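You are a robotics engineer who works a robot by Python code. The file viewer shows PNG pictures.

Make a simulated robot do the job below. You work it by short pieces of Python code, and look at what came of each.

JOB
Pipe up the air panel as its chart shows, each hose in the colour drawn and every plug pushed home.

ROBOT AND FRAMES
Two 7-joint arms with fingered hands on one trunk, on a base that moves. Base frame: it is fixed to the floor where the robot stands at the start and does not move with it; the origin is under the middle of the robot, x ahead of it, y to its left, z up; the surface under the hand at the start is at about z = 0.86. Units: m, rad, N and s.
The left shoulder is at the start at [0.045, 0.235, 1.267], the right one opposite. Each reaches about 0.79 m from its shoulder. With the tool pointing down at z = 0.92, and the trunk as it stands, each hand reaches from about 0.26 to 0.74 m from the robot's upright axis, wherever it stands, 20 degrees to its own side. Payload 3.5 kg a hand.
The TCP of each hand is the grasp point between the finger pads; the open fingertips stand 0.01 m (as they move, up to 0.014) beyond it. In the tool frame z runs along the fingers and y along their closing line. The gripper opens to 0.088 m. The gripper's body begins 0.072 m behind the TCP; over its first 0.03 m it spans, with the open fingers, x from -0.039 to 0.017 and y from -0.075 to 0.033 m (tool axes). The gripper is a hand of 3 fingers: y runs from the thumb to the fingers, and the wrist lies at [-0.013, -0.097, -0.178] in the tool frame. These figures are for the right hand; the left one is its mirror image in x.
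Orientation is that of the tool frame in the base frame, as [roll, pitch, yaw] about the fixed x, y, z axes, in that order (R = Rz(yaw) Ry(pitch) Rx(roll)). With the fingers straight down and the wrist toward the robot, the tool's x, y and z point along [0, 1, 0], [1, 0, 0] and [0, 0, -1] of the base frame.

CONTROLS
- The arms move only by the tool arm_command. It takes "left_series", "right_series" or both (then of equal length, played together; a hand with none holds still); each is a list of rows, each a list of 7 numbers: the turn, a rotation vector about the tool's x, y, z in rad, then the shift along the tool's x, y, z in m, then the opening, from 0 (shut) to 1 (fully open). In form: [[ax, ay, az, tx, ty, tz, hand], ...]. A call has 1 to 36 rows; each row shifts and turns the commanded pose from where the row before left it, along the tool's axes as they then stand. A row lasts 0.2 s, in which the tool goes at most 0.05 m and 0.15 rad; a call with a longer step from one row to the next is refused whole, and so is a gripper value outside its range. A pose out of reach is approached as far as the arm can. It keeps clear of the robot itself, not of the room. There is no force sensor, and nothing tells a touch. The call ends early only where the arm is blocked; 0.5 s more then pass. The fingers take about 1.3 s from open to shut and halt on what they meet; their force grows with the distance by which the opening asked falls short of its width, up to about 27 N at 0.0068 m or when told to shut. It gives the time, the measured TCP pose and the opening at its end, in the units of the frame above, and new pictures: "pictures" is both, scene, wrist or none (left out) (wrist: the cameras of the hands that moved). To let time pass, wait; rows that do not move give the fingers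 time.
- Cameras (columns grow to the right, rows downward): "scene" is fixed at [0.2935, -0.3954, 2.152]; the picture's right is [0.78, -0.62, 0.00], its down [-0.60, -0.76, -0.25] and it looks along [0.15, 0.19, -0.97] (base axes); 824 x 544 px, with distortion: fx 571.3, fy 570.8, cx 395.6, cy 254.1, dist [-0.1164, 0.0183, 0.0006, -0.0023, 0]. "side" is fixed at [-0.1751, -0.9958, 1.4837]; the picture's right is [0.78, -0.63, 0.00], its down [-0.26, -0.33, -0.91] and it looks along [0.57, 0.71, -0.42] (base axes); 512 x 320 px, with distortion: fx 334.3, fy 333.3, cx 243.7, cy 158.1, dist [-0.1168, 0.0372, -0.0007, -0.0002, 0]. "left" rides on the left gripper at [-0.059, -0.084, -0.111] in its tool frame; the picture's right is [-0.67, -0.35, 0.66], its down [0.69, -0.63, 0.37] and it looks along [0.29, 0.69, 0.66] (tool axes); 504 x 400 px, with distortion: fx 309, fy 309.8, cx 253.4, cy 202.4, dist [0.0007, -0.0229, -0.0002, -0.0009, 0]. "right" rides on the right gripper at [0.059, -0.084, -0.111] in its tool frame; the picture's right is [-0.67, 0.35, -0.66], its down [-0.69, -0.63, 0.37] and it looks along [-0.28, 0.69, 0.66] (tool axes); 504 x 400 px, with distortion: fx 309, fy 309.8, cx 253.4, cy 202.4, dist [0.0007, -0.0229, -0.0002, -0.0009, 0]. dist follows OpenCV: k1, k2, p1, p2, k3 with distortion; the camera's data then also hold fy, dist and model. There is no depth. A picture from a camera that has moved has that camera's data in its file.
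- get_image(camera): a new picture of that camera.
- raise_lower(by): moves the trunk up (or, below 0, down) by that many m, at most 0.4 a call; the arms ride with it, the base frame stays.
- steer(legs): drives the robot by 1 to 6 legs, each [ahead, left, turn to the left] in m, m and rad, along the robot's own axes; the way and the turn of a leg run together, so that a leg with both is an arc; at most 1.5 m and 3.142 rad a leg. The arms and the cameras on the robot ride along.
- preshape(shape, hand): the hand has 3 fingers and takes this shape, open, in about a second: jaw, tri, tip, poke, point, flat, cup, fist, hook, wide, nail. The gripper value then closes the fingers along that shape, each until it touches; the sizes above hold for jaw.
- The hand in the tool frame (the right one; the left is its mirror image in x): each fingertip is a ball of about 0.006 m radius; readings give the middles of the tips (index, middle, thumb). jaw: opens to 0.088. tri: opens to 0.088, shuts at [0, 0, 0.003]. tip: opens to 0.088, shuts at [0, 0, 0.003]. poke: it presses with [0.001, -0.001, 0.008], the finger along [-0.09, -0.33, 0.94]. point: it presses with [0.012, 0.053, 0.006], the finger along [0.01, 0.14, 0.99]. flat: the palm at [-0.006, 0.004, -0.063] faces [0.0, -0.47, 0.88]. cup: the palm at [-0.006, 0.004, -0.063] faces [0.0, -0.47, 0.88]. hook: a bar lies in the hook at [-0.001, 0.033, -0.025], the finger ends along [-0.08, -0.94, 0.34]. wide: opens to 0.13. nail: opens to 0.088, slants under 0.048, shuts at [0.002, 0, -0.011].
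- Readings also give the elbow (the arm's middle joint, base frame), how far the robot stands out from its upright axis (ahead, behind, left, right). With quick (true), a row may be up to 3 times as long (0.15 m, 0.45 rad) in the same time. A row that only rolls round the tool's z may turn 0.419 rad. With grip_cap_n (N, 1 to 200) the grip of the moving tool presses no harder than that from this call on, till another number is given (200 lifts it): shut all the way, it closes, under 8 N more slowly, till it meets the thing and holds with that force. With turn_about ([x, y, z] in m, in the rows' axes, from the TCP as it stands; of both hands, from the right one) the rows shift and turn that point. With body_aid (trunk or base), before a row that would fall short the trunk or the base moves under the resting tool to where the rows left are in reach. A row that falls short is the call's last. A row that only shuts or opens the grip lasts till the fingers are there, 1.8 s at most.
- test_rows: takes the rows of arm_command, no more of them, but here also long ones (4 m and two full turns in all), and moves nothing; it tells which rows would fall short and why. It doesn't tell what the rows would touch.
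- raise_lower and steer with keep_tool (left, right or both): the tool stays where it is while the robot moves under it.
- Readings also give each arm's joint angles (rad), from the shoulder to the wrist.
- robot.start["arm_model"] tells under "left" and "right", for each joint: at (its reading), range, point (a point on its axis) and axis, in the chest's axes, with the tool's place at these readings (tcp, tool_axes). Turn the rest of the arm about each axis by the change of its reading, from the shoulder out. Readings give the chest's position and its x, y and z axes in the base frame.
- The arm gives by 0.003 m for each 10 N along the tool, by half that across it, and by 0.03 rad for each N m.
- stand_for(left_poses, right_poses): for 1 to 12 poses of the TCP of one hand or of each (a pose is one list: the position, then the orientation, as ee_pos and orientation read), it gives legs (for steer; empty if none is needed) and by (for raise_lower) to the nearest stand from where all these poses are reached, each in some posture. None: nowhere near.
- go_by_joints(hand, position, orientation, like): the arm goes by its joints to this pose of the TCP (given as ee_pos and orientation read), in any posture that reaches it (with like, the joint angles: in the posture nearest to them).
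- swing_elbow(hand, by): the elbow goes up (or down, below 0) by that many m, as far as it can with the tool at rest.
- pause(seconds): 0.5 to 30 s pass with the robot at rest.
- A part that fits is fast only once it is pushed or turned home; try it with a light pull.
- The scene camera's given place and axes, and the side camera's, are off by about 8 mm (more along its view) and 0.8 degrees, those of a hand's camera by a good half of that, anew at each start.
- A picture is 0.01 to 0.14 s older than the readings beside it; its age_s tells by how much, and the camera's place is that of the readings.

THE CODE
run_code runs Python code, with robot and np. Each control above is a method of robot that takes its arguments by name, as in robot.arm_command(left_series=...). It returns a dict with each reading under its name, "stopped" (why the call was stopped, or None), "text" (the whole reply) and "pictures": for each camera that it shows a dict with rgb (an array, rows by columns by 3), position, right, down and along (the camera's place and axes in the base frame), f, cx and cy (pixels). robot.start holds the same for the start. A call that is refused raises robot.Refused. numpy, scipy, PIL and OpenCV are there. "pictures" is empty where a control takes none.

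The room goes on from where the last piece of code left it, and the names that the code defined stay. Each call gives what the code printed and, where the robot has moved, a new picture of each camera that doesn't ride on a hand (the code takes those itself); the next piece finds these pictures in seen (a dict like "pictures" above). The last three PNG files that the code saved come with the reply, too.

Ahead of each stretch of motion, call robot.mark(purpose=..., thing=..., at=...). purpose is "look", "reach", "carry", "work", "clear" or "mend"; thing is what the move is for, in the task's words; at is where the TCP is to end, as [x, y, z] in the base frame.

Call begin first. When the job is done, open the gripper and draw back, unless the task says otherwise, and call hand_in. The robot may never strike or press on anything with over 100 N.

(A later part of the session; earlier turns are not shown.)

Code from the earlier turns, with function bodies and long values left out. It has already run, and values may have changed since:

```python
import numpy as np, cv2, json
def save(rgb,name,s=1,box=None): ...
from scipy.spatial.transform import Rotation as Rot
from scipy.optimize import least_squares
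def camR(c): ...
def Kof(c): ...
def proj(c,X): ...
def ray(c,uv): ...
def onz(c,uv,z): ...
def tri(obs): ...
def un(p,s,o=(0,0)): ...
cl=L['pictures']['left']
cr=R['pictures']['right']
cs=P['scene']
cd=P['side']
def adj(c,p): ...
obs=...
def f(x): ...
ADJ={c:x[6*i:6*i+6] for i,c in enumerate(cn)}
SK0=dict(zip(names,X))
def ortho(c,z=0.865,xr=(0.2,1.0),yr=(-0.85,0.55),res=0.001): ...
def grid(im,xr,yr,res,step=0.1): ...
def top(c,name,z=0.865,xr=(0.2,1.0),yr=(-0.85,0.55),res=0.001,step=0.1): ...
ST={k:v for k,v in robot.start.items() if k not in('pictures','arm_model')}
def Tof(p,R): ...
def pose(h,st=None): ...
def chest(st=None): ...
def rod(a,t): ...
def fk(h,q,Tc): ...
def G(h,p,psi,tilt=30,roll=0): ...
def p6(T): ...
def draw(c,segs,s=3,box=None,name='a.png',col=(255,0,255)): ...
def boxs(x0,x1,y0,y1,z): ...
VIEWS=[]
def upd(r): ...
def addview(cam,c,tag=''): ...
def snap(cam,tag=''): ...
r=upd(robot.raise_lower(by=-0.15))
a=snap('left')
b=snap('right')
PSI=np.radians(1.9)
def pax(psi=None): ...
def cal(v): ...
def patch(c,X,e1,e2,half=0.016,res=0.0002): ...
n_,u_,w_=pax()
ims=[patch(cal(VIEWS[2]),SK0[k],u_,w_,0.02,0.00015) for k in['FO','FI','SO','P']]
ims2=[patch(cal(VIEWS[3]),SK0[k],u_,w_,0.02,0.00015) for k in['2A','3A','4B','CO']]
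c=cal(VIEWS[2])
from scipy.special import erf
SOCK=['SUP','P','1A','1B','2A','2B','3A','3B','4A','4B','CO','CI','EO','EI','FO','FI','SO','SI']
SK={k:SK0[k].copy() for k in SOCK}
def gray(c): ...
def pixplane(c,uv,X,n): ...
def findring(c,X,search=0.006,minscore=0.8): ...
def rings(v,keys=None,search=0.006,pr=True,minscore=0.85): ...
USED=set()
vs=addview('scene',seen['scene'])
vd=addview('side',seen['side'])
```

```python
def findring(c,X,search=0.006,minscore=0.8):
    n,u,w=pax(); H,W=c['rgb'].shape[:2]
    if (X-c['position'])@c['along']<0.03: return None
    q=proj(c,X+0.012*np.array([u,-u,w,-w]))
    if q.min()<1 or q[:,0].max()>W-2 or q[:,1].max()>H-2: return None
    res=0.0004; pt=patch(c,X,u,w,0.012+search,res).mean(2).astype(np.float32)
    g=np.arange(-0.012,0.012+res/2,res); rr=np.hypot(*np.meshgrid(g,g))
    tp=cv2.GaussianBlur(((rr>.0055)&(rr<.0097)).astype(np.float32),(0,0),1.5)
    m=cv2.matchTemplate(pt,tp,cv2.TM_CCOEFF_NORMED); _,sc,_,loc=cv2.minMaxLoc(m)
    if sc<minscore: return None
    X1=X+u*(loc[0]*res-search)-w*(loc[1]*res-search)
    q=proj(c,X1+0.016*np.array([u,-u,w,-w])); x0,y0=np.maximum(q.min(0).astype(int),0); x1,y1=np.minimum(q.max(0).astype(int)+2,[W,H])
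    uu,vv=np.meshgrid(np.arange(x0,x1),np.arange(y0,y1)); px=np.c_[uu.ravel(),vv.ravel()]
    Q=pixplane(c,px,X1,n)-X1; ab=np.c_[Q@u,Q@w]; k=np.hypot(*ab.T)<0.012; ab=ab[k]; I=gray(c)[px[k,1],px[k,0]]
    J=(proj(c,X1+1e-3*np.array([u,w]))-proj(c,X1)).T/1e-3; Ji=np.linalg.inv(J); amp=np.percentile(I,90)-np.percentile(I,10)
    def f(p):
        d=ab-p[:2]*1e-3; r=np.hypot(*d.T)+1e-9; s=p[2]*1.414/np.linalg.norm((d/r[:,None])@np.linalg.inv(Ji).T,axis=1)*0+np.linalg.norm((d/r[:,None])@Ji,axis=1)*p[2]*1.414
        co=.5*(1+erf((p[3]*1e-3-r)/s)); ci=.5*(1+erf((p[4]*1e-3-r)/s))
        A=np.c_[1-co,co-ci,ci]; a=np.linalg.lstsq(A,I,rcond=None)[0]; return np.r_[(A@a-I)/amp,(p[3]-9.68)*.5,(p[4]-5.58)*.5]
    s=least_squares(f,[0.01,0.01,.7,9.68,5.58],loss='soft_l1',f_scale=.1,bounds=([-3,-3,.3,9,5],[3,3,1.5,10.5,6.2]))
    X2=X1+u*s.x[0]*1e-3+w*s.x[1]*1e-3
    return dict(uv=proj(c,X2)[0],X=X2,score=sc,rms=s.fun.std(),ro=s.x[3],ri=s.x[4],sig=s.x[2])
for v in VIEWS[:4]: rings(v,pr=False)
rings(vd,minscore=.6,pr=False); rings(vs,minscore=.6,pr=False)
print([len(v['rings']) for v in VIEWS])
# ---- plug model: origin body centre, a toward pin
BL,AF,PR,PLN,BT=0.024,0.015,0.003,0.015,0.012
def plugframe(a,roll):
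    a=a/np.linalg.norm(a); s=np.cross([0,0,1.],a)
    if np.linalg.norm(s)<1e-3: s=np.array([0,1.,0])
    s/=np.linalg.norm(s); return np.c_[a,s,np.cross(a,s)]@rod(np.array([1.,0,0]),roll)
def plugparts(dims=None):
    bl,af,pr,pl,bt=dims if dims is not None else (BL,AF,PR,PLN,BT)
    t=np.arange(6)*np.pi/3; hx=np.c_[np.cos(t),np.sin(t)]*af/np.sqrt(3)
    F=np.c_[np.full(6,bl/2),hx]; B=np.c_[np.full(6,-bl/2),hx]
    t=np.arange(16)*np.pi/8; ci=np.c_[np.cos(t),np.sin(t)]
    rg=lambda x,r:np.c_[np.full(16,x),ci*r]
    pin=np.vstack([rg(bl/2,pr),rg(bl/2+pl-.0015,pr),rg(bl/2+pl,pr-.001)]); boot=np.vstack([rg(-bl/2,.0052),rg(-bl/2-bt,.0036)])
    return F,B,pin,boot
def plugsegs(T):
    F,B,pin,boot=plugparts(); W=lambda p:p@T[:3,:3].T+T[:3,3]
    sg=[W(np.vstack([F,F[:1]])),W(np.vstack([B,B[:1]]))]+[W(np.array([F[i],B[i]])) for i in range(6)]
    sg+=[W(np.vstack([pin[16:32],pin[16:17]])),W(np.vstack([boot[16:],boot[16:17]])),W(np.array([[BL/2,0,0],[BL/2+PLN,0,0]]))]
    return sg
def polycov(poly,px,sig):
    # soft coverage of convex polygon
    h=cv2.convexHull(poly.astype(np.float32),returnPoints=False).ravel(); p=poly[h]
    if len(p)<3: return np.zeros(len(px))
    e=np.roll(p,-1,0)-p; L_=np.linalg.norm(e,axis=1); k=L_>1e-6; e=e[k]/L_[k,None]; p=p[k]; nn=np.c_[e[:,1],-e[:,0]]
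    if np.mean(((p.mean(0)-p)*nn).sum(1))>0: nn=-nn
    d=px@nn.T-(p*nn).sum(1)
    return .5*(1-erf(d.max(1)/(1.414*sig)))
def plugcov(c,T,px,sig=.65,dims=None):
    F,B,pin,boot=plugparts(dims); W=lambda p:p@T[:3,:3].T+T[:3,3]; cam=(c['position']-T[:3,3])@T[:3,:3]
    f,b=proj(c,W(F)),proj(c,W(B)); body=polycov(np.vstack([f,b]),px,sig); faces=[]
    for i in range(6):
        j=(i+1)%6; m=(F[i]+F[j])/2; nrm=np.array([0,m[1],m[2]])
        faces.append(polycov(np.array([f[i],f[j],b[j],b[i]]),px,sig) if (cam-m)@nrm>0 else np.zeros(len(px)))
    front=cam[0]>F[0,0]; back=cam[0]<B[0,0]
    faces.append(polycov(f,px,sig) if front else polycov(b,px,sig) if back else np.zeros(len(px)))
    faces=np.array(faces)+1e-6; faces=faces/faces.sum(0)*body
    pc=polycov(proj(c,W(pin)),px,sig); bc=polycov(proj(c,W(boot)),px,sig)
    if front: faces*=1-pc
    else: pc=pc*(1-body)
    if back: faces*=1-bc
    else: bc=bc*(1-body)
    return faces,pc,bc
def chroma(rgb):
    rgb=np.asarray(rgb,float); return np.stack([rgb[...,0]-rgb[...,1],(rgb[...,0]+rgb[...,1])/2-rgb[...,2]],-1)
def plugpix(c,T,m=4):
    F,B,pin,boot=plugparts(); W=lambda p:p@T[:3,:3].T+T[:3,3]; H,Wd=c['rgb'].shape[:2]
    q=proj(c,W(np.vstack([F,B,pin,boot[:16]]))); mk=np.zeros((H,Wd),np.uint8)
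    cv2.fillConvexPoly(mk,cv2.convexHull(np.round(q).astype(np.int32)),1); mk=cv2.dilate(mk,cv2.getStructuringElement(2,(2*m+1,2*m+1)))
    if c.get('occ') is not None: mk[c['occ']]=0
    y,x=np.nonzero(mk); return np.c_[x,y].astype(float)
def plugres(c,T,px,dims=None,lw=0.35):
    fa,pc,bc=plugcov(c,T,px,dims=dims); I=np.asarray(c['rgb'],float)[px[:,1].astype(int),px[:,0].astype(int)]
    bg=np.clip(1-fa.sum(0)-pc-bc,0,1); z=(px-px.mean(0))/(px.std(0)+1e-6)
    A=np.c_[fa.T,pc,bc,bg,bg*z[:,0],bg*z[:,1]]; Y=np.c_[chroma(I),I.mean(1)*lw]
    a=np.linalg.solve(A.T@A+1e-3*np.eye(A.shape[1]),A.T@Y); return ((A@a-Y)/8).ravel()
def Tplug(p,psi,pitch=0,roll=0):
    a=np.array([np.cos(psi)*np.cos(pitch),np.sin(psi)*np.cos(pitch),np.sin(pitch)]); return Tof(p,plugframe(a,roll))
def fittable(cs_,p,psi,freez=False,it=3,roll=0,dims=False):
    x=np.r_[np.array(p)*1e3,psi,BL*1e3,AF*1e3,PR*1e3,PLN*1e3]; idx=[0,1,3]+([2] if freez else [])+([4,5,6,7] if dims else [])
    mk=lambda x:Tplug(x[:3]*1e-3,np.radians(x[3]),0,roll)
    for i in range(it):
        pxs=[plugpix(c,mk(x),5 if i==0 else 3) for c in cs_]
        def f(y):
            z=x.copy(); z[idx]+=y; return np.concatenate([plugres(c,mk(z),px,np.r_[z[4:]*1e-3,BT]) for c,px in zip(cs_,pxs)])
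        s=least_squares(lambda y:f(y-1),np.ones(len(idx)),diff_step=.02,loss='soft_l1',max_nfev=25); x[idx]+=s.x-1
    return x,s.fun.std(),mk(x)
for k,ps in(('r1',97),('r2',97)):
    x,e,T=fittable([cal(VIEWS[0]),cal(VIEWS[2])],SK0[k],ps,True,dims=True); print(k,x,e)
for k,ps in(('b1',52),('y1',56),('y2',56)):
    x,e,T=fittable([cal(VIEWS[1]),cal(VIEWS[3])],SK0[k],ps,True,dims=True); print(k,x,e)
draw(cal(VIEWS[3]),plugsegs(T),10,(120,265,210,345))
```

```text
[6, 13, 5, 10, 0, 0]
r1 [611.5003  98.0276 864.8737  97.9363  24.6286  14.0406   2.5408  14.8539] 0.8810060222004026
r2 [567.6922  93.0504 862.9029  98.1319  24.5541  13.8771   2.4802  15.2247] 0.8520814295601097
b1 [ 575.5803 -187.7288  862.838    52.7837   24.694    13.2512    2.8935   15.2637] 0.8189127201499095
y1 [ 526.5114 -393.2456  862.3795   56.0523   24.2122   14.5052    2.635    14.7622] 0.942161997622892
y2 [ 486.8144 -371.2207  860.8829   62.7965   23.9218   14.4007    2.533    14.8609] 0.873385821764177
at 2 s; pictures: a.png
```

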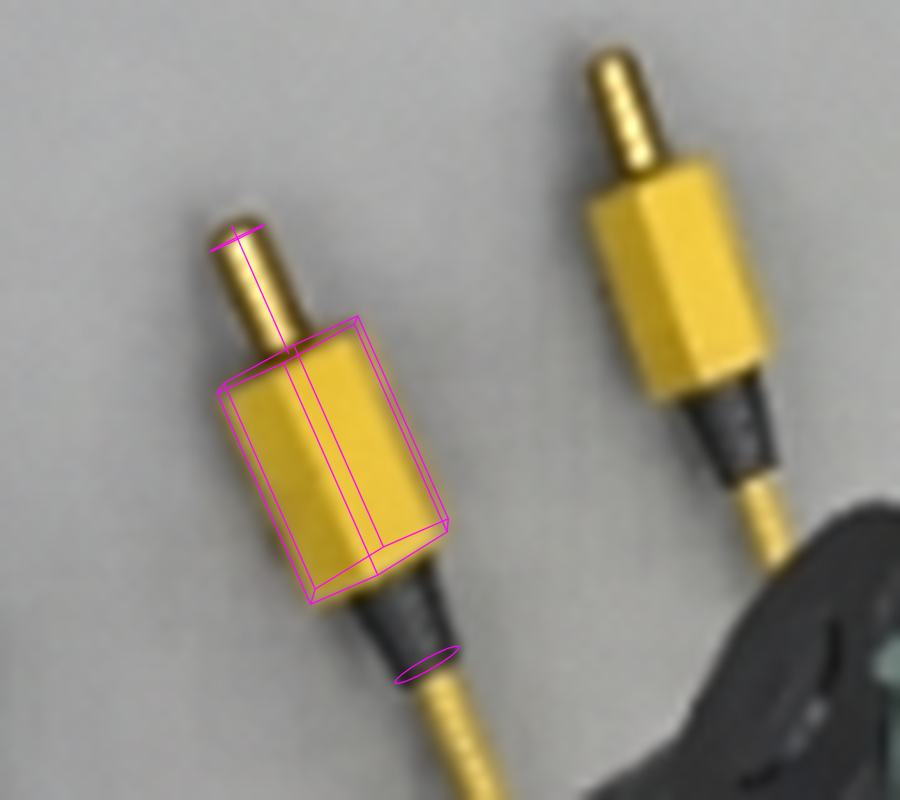

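```python
ZP=0.868; PTS={}
def obsplug(v,name,p,psi):
    c=cal(v); x,e,T=fittable([c],[p[0],p[1],ZP],psi); v.setdefault('pts',{})[name]=proj(c,T[:3,3])[0]; PTS.setdefault(name,T[:3,3].copy()); return x,e,T
for k,ps,ii in(('r1',97,(0,2)),('r2',97,(0,2)),('b1',52,(1,3)),('y1',56,(1,3)),('y2',62,(1,3))):
    for i in ii: print(k,i,obsplug(VIEWS[i],k,SK0[k],ps)[:2])
for k,ps in(('b3',-32),('b4',-32)): print(k,obsplug(VIEWS[0],k,SK0[k],ps)[:2])
vs['pts']={k:uv for c,k,uv in obs if c=='s' and k not in SOCK}; vd['pts']={k:uv for c,k,uv in obs if c=='d' and k not in SOCK}
vs['rings']={k:uv for c,k,uv in obs if c=='s' and k in SOCK}; vd['rings']={k:uv for c,k,uv in obs if c=='d' and k in SOCK}
CK={'left':'l','right':'r','scene':'s','side':'d'}
PAN=dict(o=np.array([0.677,-0.19,0.925]))
def BA(views,sp=0.0004,sr=0.0012,pr=True,zt=None):
    global PSI,ZP
    views=[v for v in views if v.get('rings') or v.get('pts')]
    pn=sorted({k for v in views for k in v.get('pts',{})}); cn=['l','r','s','d']; hv=[i for i,v in enumerate(views) if v['cam'] in('left','right')]
    x0=np.r_[np.concatenate([ADJ[c] for c in cn]),np.array([SK[k] for k in SOCK]).ravel(),np.array([PTS[k] for k in pn]).ravel(),ZP,PSI,np.zeros(6*len(hv))]
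    i1=24+54; i2=i1+3*len(pn)
    def f(x,full=False):
        S=dict(zip(SOCK,x[24:i1].reshape(-1,3))); Pp=dict(zip(pn,x[i1:i2].reshape(-1,3))); zp,psi=x[i2:i2+2]; dv=x[i2+2:].reshape(-1,6); r=[]; info=[]
        for i,v in enumerate(views):
            j=cn.index(CK[v['cam']]); p=x[6*j:6*j+6].copy(); hand=i in hv
            if hand: d=dv[hv.index(i)]; p=p+d; r+=[d[:3]/sp,d[3:]/sr]
            c=adj(v,p); R_=v.get('rings',{}); Q=v.get('pts',{})
            X=[S[k] for k in R_]+[Pp[k] for k in Q]; U=list(R_.values())+list(Q.values())
            e=proj(c,X)-np.array(U); w=np.r_[np.full(len(R_),.12 if hand else .45),np.full(len(Q),.3 if hand else .45)]
            r.append((e/w[:,None]).ravel()); info.append((v['cam'],v['tag'],np.sqrt((e**2).mean()),np.abs(e).max(),dv[hv.index(i)]*1e3 if hand else None))
        for j,c in enumerate(cn):
            s=1 if c in 'sd' else .55; r+=[x[6*j:6*j+3]/(0.006*s),x[6*j+3:6*j+6]/(0.009*s)]
        n,u,w=pax(psi); A=np.array([S[k] for k in SOCK]); d=A@n; r.append((d-d.mean())/0.0002)
        for g in(['P','1B','2B','3B','4B'],['1A','2A','3A','4A'],['CO','CI','FO','FI'],['EO','EI','SO','SI']):
            z=np.array([S[k][2] for k in g]); r.append((z-z.mean())/0.00007)
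        r.append(np.array([(S[a]-S[b])@u for a,b in(('1A','1B'),('2A','2B'),('3A','3B'),('4A','4B'),('CO','EO'),('CI','EI'),('FO','SO'),('FI','SI'))])/0.00007)
        r.append(np.diff([S[k]@u for k in['1B','2B','3B','4B']],2)/0.0001); r.append([((S['CI']-S['CO'])-(S['FO']-S['FI']))@u/0.0001])
        r.append(np.array([Pp[k][2]-zp for k in pn])/0.0002)
        if zt: r.append([(zp-zt[0])/zt[1]])
        return info if full else np.concatenate(r)
    s=least_squares(f,x0,loss='soft_l1',f_scale=2,x_scale=1e-3,max_nfev=30); x=s.x
    sd=np.sqrt(np.diag(np.linalg.inv(s.jac.T@s.jac)))
    for j,c in enumerate(cn): ADJ[c]=x[6*j:6*j+6].copy()
    SK.update(zip(SOCK,x[24:i1].reshape(-1,3).copy())); PTS.update(zip(pn,x[i1:i2].reshape(-1,3).copy())); ZP,PSI=x[i2:i2+2]
    for j,i in enumerate(hv): views[i]['dv']=x[i2+2+6*j:i2+8+6*j]
    if pr:
        for j,c in enumerate(cn): print(c,np.round(ADJ[c]*1e3,1),'+-',np.round(sd[6*j:6*j+6]*1e3,1))
        print('ZP %.4f +- %.4f psi %.2f'%(ZP,sd[i2],np.degrees(PSI)),'2B',SK['2B'],sd[24+15:24+18],'rms',s.fun.std())
        for it in f(x,True)[-12:]: print(it[0],it[1],'%.2f %.2f'%it[2:4],None if it[4] is None else np.round(it[4],1))
BA(VIEWS)
for k in SOCK: print(k,SK[k])
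print(PTS)
def tipsegs(v):
    T=v['T']; out=[]; c=cal(v); t=np.linspace(0,2*np.pi,40)
    for p in v['tips']:
        X=T[:3,:3]@p+T[:3,3]; d=X-c['position']; d/=np.linalg.norm(d); e1=np.cross(d,[0,0,1]); e1/=np.linalg.norm(e1); e2=np.cross(d,e1)
        out.append(X+.006*(np.outer(np.cos(t),e1)+np.outer(np.sin(t),e2)))
    return out
draw(cal(VIEWS[2]),tipsegs(VIEWS[2]),4,(150,150,380,400),'a.png'); draw(cal(VIEWS[3]),tipsegs(VIEWS[3]),4,(130,150,360,400),'b.png')
```

```text
r1 0 (array([610.6467,  97.3446, 868.    ,  98.7657,  24.    ,  15.    ,   3.    ,  15.    ]), np.float64(0.861938407655857))
r1 2 (array([609.5115,  97.5106, 868.    ,  97.109 ,  24.    ,  15.    ,   3.    ,  15.    ]), np.float64(0.9729751324809366))
r2 0 (array([566.8214,  92.2813, 868.    ,  99.032 ,  24.    ,  15.    ,   3.    ,  15.    ]), np.float64(0.8407958247702384))
r2 2 (array([565.6251,  92.3682, 868.    ,  97.9562,  24.    ,  15.    ,   3.    ,  15.    ]), np.float64(1.0087718750058203))
b1 1 (array([ 573.5636, -189.1779,  868.    ,   53.7569,   24.    ,   15.    ,    3.    ,   15.    ]), np.float64(0.8646638016194609))
b1 3 (array([ 571.9547, -189.3312,  868.    ,   53.0057,   24.    ,   15.    ,    3.    ,   15.    ]), np.float64(1.067973405222344))
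y1 1 (array([ 525.2403, -391.4059,  868.    ,   57.232 ,   24.    ,   15.    ,    3.    ,   15.    ]), np.float64(0.8690703149985257))
y1 3 (array([ 523.3961, -391.3253,  868.    ,   55.4407,   24.    ,   15.    ,    3.    ,   15.    ]), np.float64(1.014453967651764))
y2 1 (array([ 485.7145, -369.0847,  868.    ,   63.2423,   24.    ,   15.    ,    3.    ,   15.    ]), np.float64(0.8253545350719848))
y2 3 (array([ 484.2152, -369.3268,  868.    ,   62.713 ,   24.    ,   15.    ,    3.    ,   15.    ]), np.float64(0.9960456746564272))
b3 (array([597.5449, 254.0325, 868.    , -34.2769,  24.    ,  15.    ,   3.    ,  15.    ]), np.float64(0.6940414921584068))
b4 (array([574.6404, 215.3544, 868.    , -31.586 ,  24.    ,  15.    ,   3.    ,  15.    ]), np.float64(0.7076375887443656))
l [0.3 0.9 1.8 2.9 1.9 3.6] +- [2.2 2.5 2.4 2.8 1.9 2.4]
r [ 3.9  0.5 -1.  -0.3 -2.5 -8.5] +- [2.4 2.2 2.3 2.9 2.  2.5]
s [ -4.2  -0.2   1.7   1.8 -14.8  -1.3] +- [4.2 4.  3.3 2.9 3.2 3.3]
d [-1.   0.9  1.7  4.8  3.5 -6.3] +- [4.4 4.4 4.  3.2 3.4 3.8]
ZP 0.8720 +- 0.0028 psi 1.80 2B [ 0.6752 -0.1902  0.9262] [0.0025 0.0024 0.0027] rms 0.46217003980873705
left start 0.08 0.21 [-0.1  0.3 -0.3 -0.5  0.6 -0.1]
right start 0.06 0.25 [-0.1  0.3 -0.1 -1.  -0.6 -0.1]
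left  0.07 0.17 [ 0.1 -0.3  0.3  0.7 -0.5  0.3]
right  0.06 0.21 [ 0.1 -0.3  0.1  1.   0.4 -0.3]
scene  0.39 1.14 None
side  0.17 0.49 None
SUP [ 0.6726 -0.1057  1.0754]
P [ 0.6724 -0.1009  0.9262]
1A [ 0.6738 -0.1456  0.9719]
1B [ 0.6738 -0.1456  0.9262]
2A [ 0.6752 -0.1902  0.9719]
2B [ 0.6752 -0.1902  0.9262]
3A [ 0.6766 -0.2349  0.9719]
3B [ 0.6766 -0.2349  0.9262]
4A [ 0.678  -0.2795  0.9719]
4B [ 0.678  -0.2795  0.9262]
CO [ 0.681  -0.372   1.0484]
CI [ 0.6842 -0.4755  1.0484]
EO [ 0.6809 -0.372   0.944 ]
EI [ 0.6841 -0.4755  0.944 ]
FO [ 0.6696 -0.0086  1.0484]
FI [0.6662 0.0948 1.0485]
SO [ 0.6695 -0.0086  0.944 ]
SI [0.6662 0.0948 0.944 ]
{'r1': array([0.6079, 0.0962, 0.872 ]), 'r2': array([0.5645, 0.0912, 0.872 ]), 'b1': array([ 0.5709, -0.1902,  0.872 ]), 'y1': array([ 0.5231, -0.3908,  0.872 ]), 'y2': array([ 0.4841, -0.369 ,  0.872 ]), 'b3': array([0.5953, 0.2512, 0.872 ]), 'b4': array([0.5726, 0.2129, 0.872 ])}
at 2 s; pictures: a.png, b.png
```

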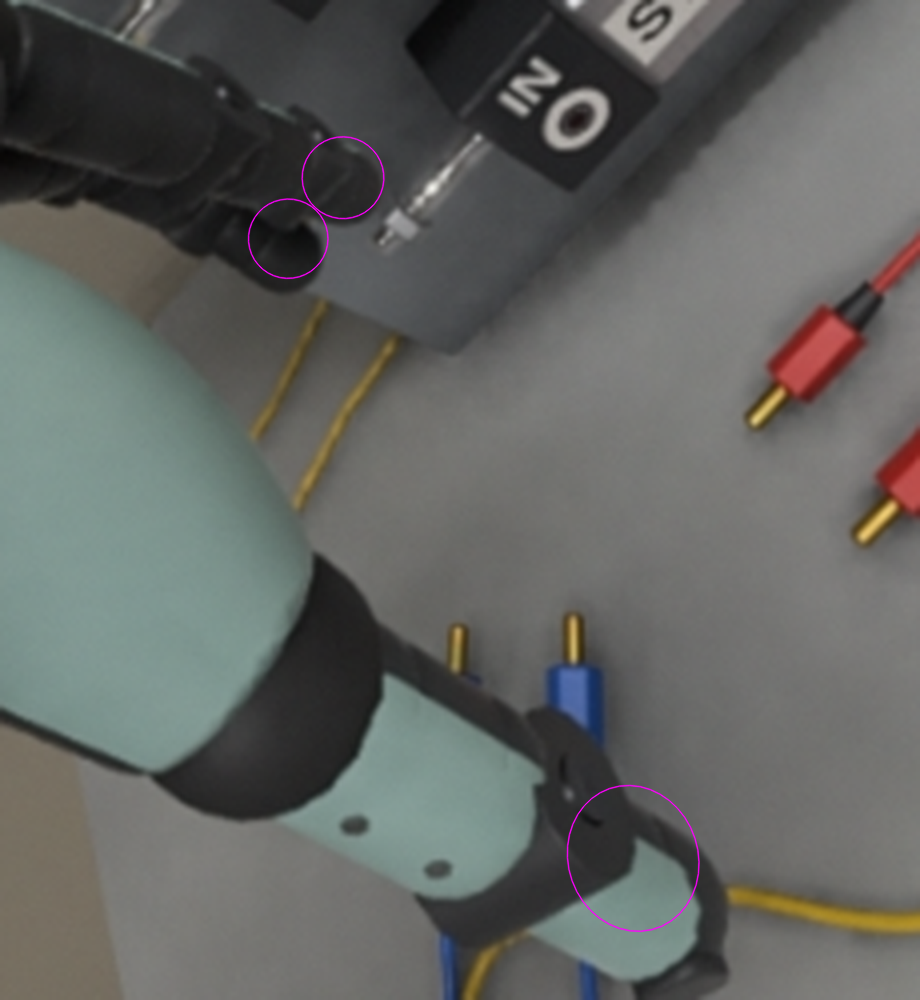

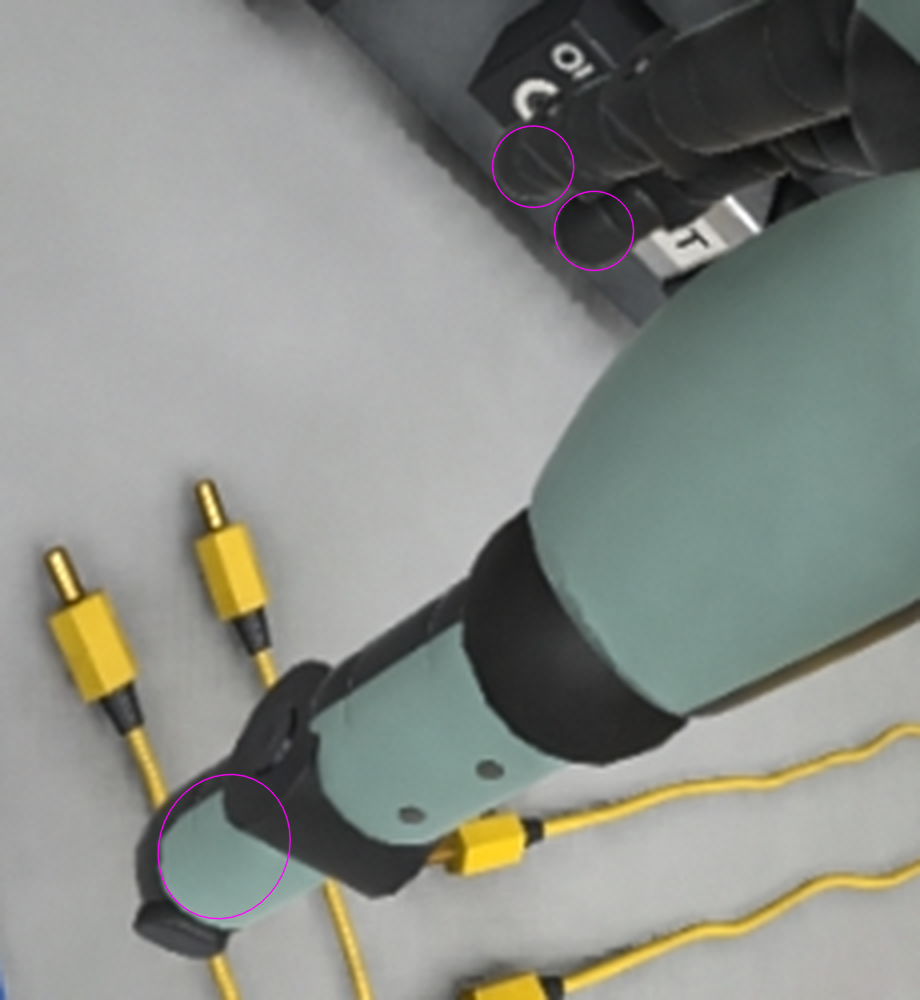

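```python
def circ(c,X,r):
    t=np.linspace(0,2*np.pi,50); d=X-c['position']; d/=np.linalg.norm(d); e1=np.cross(d,[0,0,1]); e1/=np.linalg.norm(e1); e2=np.cross(d,e1)
    return X+r*(np.outer(np.cos(t),e1)+np.outer(np.sin(t),e2))
def tp(T,p): return np.asarray(p)@T[:3,:3].T+T[:3,3]
MX={'right':np.array([1,1,1.]),'left':np.array([-1,1,1.])}
def hsegs(c,h):
    T=pose(h); return [circ(c,tp(T,np.array([-.013,-.097,-.178])*MX[h]),.06),circ(c,tp(T,np.array([-.013,-.064,-.134])*MX[h]),.045),circ(c,tp(T,np.array([.059,-.084,-.111])*MX[h]),.02),circ(c,np.array(ST[h+'_elbow']),.06)]
c=cal(vs); a=draw(c,hsegs(c,'left')+hsegs(c,'right'),5,(230,70,380,190),None); b=draw(c,hsegs(c,'right'),5,(360,270,510,390),None); save(np.hstack([a,b]),'a.png')
c=cal(vd); draw(c,hsegs(c,'left')+hsegs(c,'right'),5,(80,35,310,205),'b.png')
print('gauge',tri([(cal(VIEWS[1]),un((281,124),2)),(adj(cd,ADJ['d']),un((457,580),5,(190,10))),(adj(cs,ADJ['s']),un((256,765),4,(420,0)))]))
```

```text
gauge (array([ 0.664 , -0.1753,  1.0856]), [array([-0.1,  0.5]), array([-0. , -0.1]), array([ 0.1, -0.2])])
at 2 s; pictures: a.png, b.png
```

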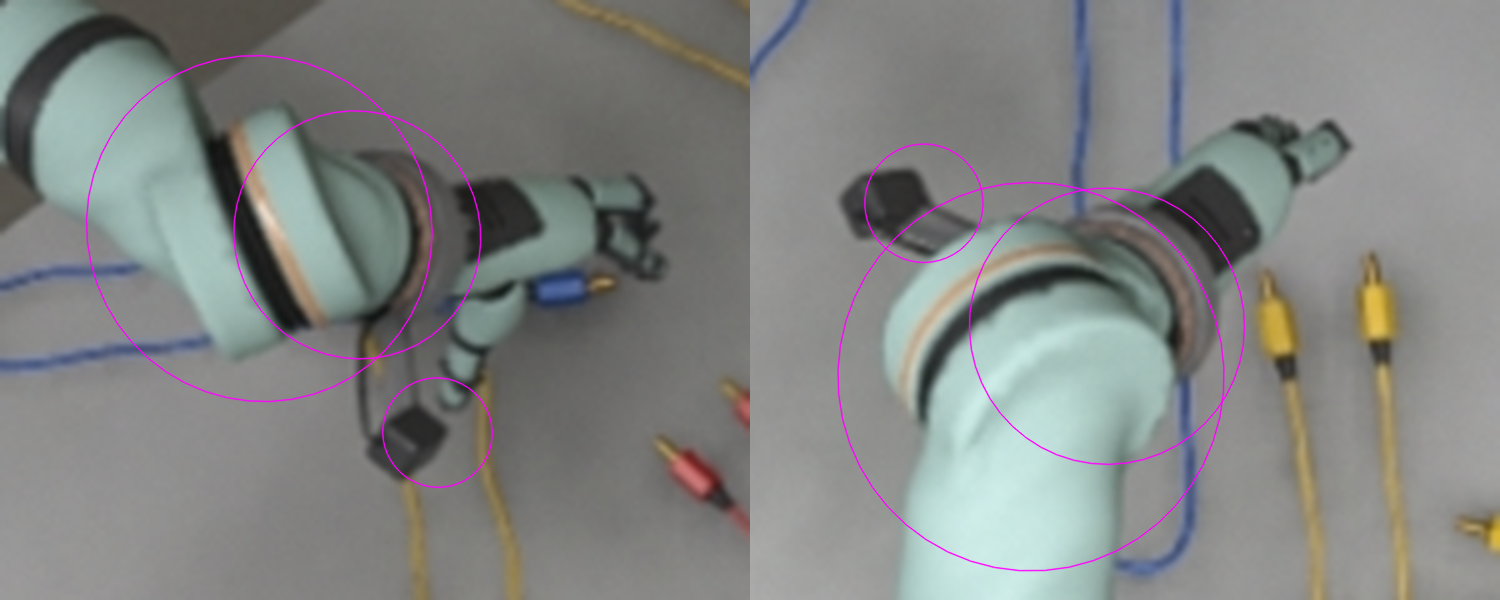

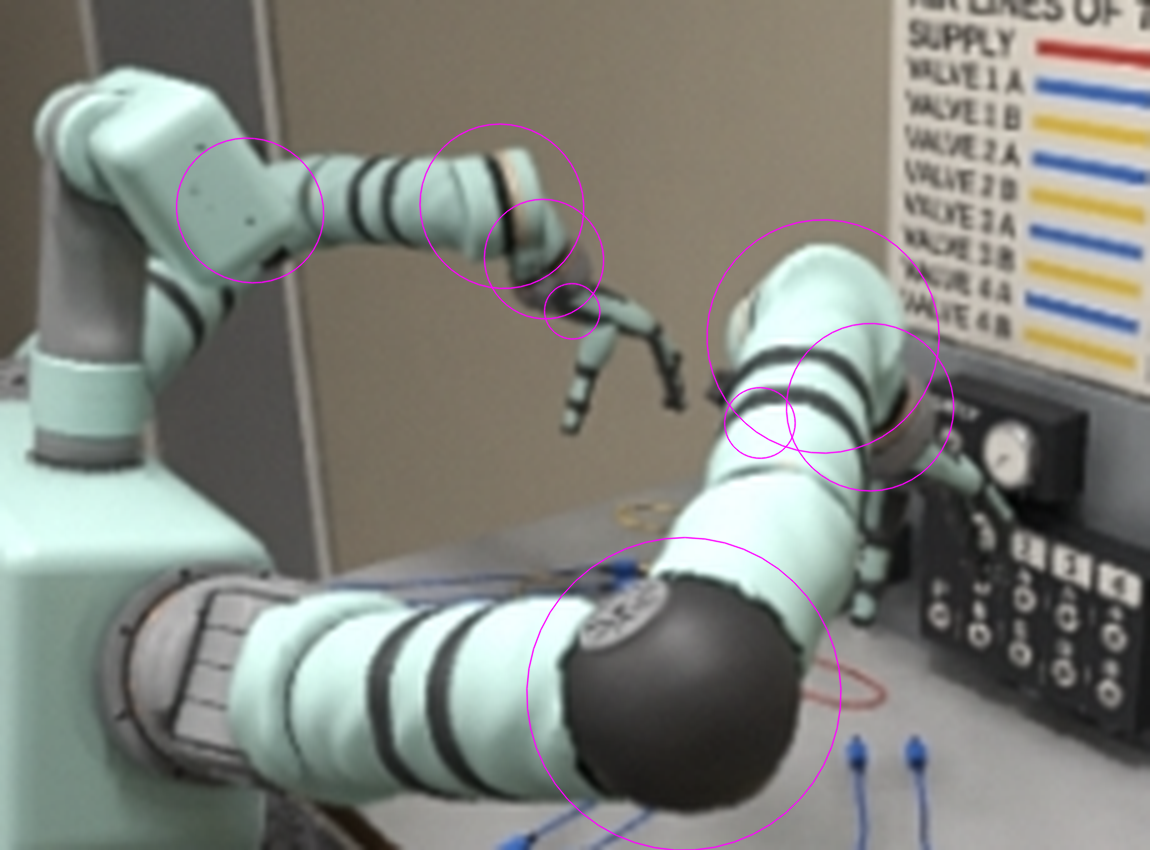

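```python
from scipy.ndimage import gaussian_filter1d
OPEN={'left':1.0,'right':1.0}; CMD={h:pose(h) for h in OPEN}
def rv(R): return Rot.from_matrix(R).as_rotvec()
def Rv(v): return Rot.from_rotvec(v).as_matrix()
def dense(T0,o0,wps,v,w,blend):
    # waypoints (T,opening[,speed factor]) -> dense path with rounded corners, parameter = rows
    Ts=[T0];os=[o0];s=[0]
    for wp in wps:
        T,o=wp[:2]; k=wp[2] if len(wp)>2 else 1; o=os[-1] if o is None else o
        d=max(np.linalg.norm(T[:3,3]-Ts[-1][:3,3])/(v*k),np.linalg.norm(rv(Ts[-1][:3,:3].T@T[:3,:3]))/(w*k),abs(o-os[-1])/.15,1e-3)
        Ts.append(T);os.append(o);s.append(s[-1]+d)
    from scipy.spatial.transform import Slerp
    pad=3*blend; t=np.arange(-pad,s[-1]+pad+1e-9,.02); tc=np.clip(t,0,s[-1])
    Pp=np.c_[[np.interp(tc,s,[T[i,3] for T in Ts]) for i in range(3)]].T; O=np.interp(tc,s,os)
    Q=Slerp(s,Rot.from_matrix([T[:3,:3] for T in Ts]))(tc).as_quat()
    for i in range(1,len(Q)):
        if Q[i]@Q[i-1]<0: Q[i]*=-1
    A=np.c_[Pp,Q,O]
    if blend>0: A=gaussian_filter1d(A,blend/.02,axis=0,mode='nearest',truncate=2)
    n=max(1,int(np.ceil(s[-1]+2*blend-1e-6))); tt=np.linspace(-blend,s[-1]+blend,n+1)[1:]
    B=np.c_[[np.interp(tt,t,A[:,i]) for i in range(8)]].T
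    out=[(Tof(b[:3],Rot.from_quat(b[3:7]).as_matrix()),float(b[7])) for b in B]; out[-1]=(Ts[-1],os[-1]); return out
def torows(T0,path):
    rows=[]
    for T,o in path:
        D=np.linalg.inv(T0)@T; rows.append([float(x) for x in np.r_[rv(D[:3,:3]),D[:3,3],np.clip(o,0,1)]]); T0=T
    return rows
def plan(h,wps,v=.04,w=.13,blend=.7,T0=None):
    T0=pose(h) if T0 is None else T0; path=dense(T0,OPEN[h],wps,v,w,blend); return torows(T0,path),path
def report(h,T):
    M=pose(h); print(h,'at',M[:3,3],'err mm',np.round((M[:3,3]-T[:3,3])*1e3,2),'mrad',np.round(rv(M[:3,:3]@T[:3,:3].T)*1e3,1),'open',ST[h+'_opening'],'\n  q',ST[h+'_joint angles'],'elbow',ST[h+'_elbow'],'chest',ST['chest position'])
LAST={}
def play(rl=None,rr=None,**kw):
    ser={h:list(r) for h,r in(('left',rl),('right',rr)) if r}; n=max(len(r) for r in ser.values())
    for h,r in ser.items(): r+=[[0]*6+[r[-1][6]]]*(n-len(r))
    for i in range(0,n,36):
        r=upd(robot.arm_command(**{h+'_series':x[i:i+36] for h,x in ser.items()},**kw)); LAST['r']=r
        for h,x in ser.items(): OPEN[h]=x[i:i+36][-1][6]
        if r['stopped']: print('STOPPED',r['stopped']); print(r['text']); break
    return r
def go(h,wps,test=True,T0=None,kw={},**k):
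    rows,path=plan(h,wps,T0=T0,**k)
    if test:
        t=robot.test_rows(**{h+'_series':rows[:36]})['text']
        if test=='show': print(len(rows),t); return
        if not OKTXT(t): print('TEST',t); raise RuntimeError('out of reach')
    r=play(**{'rl' if h=='left' else 'rr':rows},**kw); report(h,wps[-1][0]); return r
def shift(T,d): T=T.copy(); T[:3,3]+=d; return T
def graspT(h,p,psi,tilt=25,back=0.005,dz=0.0043):
    a=np.array([np.cos(np.radians(psi)),np.sin(np.radians(psi)),0]); return G(h,np.array([p[0],p[1],ZP+dz])-back*a,psi,tilt)
Tg=graspT('left',PTS['r1'],97.5)
go('left',[(shift(Tg,[0,0,.035]),.4)],test='show')
n_,u_,w_=pax()
for k in('P','SUP'):
  for roll in(0,-20):
    go('left',[(shift(Tg,[0,0,.035]),.4),(G('left',SK[k]-.017*n_,1.8,25,roll),.4)],test='show')
print(G('left',SK[k]-.017*n_,1.8,25,-20))
```

```text
7 every row is in reach
left fingertips at the last pose, as now bent (base frame): [[0.659, 0.093, 0.907], [0.659, 0.107, 0.912], [0.561, 0.085, 0.91]]
19 every row is in reach
left fingertips at the last pose, as now bent (base frame): [[0.655, -0.151, 0.923], [0.668, -0.151, 0.928], [0.656, -0.052, 0.925]]
20 every row is in reach
left fingertips at the last pose, as now bent (base frame): [[0.655, -0.149, 0.94], [0.668, -0.148, 0.945], [0.656, -0.055, 0.909]]
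19 every row is in reach
left fingertips at the last pose, as now bent (base frame): [[0.655, -0.155, 1.072], [0.669, -0.156, 1.077], [0.656, -0.056, 1.074]]
20 every row is in reach
left fingertips at the last pose, as now bent (base frame): [[0.655, -0.153, 1.089], [0.668, -0.152, 1.094], [0.656, -0.059, 1.058]]
[[ 0.9013  0.0295  0.4321  0.6556]
 [ 0.1729 -0.9392 -0.2965 -0.1063]
 [ 0.3971  0.342  -0.8517  1.0754]
 [ 0.      0.      0.      1.    ]]
at 2 s; pictures: scene, side
```

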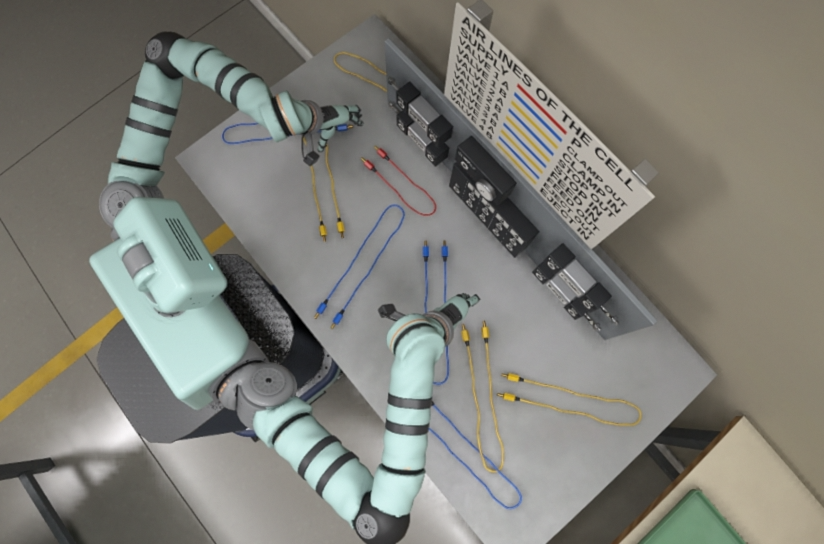

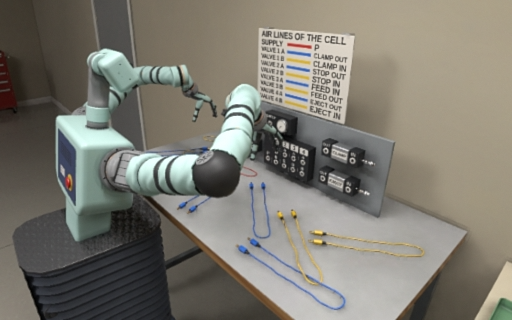

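```python
OKTXT=lambda t:t.startswith('every row is in reach')
def mid(A,B,f):
    return Tof(A[:3,3]*(1-f)+B[:3,3]*f,A[:3,:3]@Rv(f*rv(A[:3,:3].T@B[:3,:3])))
Tp=shift(Tg,[0,0,.035])
robot.mark(purpose='reach',thing='red hose plug',at=list(Tg[:3,3]))
r=go('left',[(mid(pose('left'),Tp,.7),.4),(Tp,.4)],v=.035)
print(ST['left_fingertips'])
v=snap('left','pre r1'); rings(v)
x,e,T=obsplug(v,'r1',PTS['r1'],97.5); print(x,e)
x2,e,T2=obsplug(v,'r2',PTS['r2'],98); print(x2,e)
save(v['rgb'],'l.png',2); draw(cal(v),tipsegs(v)+plugsegs(T)+plugsegs(T2),4,(200,180,450,400),'a.png')
```

```text
left at [0.6114 0.0912 0.909 ] err mm [ 2.88 -0.06 -2.28] mrad [-5.7  2.6 -5.2] open 0.0353 
  q [1.834, 0.602, -1.546, 1.454, 1.634, -1.934, 1.894] elbow [0.3929, 0.2677, 1.1399] chest [0.0355, -0.0014, 1.0948]
[[-0.0054, 0.023, 0.0023], [0.0085, 0.023, 0.0033], [0.0003, -0.0241, 0.0032]]
[607.558   92.8467 871.9804  95.9113  24.      15.       3.      15.    ] 1.211072433655141
[565.2531  88.3749 871.9804  97.4496  24.      15.       3.      15.    ] 1.2890540925815992
at 5 s; pictures: scene, side, l.png, a.png
```

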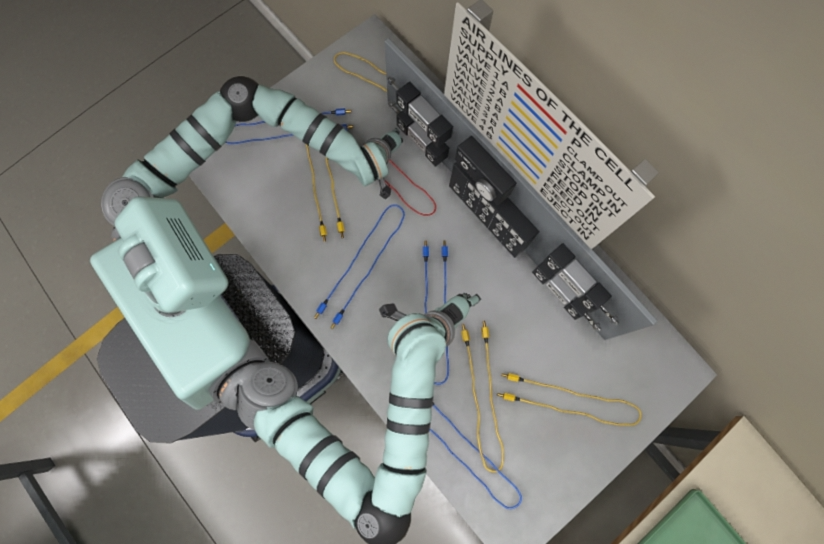

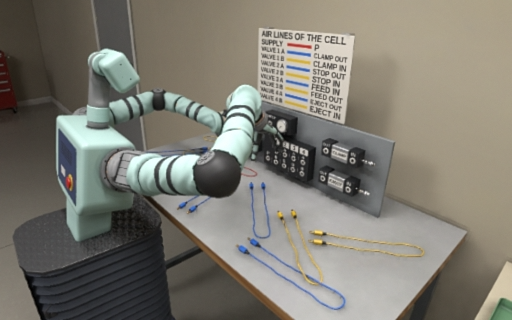

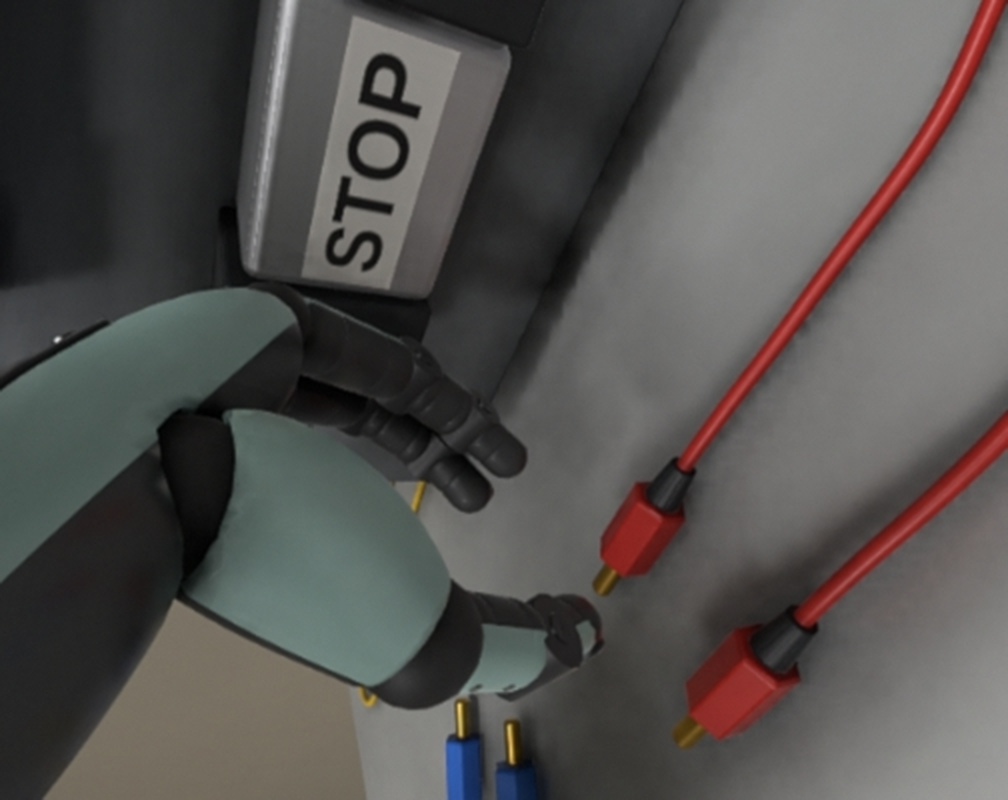

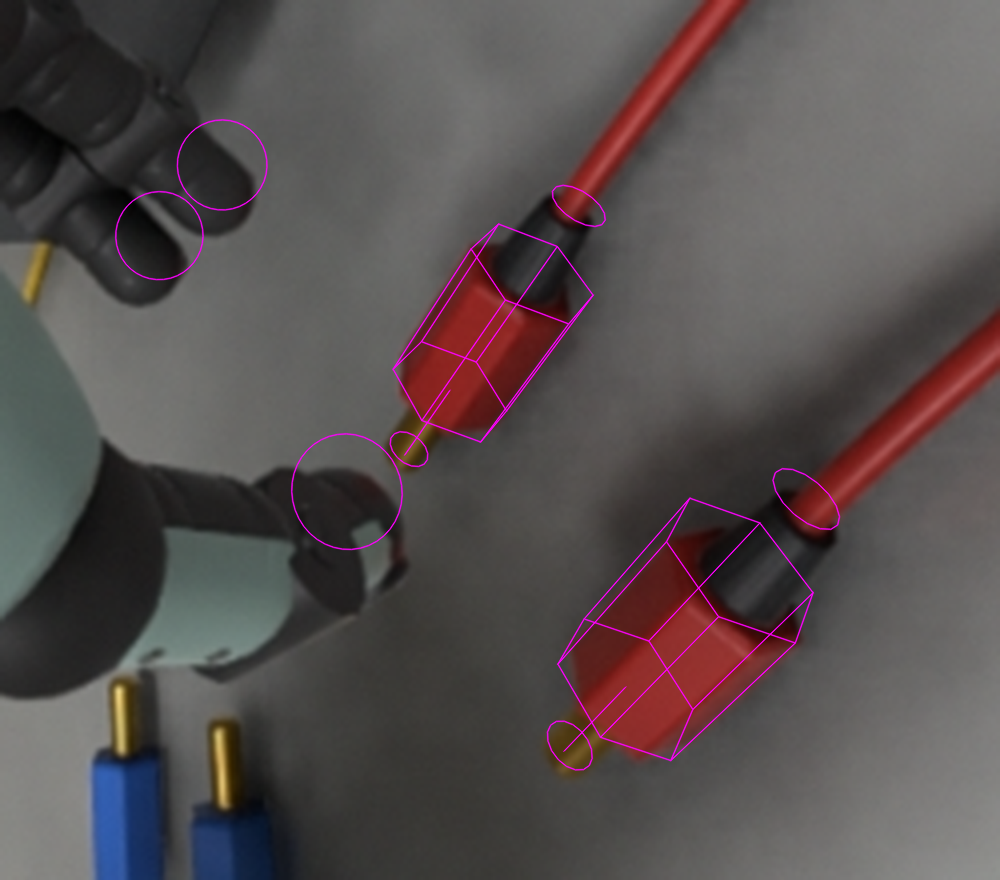

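```python
CMD['left']=Tof(pose('left')[:3,3],pose('left')[:3,:3])
vp=v
out=[]
for k,ps in(('r1',97.5),('r2',98)):
    p=PTS[k].copy(); p[1]-=.001
    x,e,T=fittable([cal(vp)],p,ps,dims=True,it=4); print(k,x,e); out.append((x,T))
old=(BL,AF,PR,PLN); BL,AF,PR,PLN=out[1][0][4:]*1e-3
draw(cal(vp),plugsegs(out[0][1])+plugsegs(out[1][1]),7,(280,220,420,385),'a.png')
BL,AF,PR,PLN=old
save(np.clip(vp['rgb']*1.6,0,255),'b.png',7,(280,220,420,385))
```

```text
r1 [607.6675  93.5676 871.9915  96.2059  23.7604  13.9066   2.5844  15.9767] 1.1025537680057598
r2 [564.4324  89.163  871.98    96.0056  23.9045  13.1514   2.817   15.5623] 1.0834259136567943
at 5 s; pictures: a.png, b.png
```

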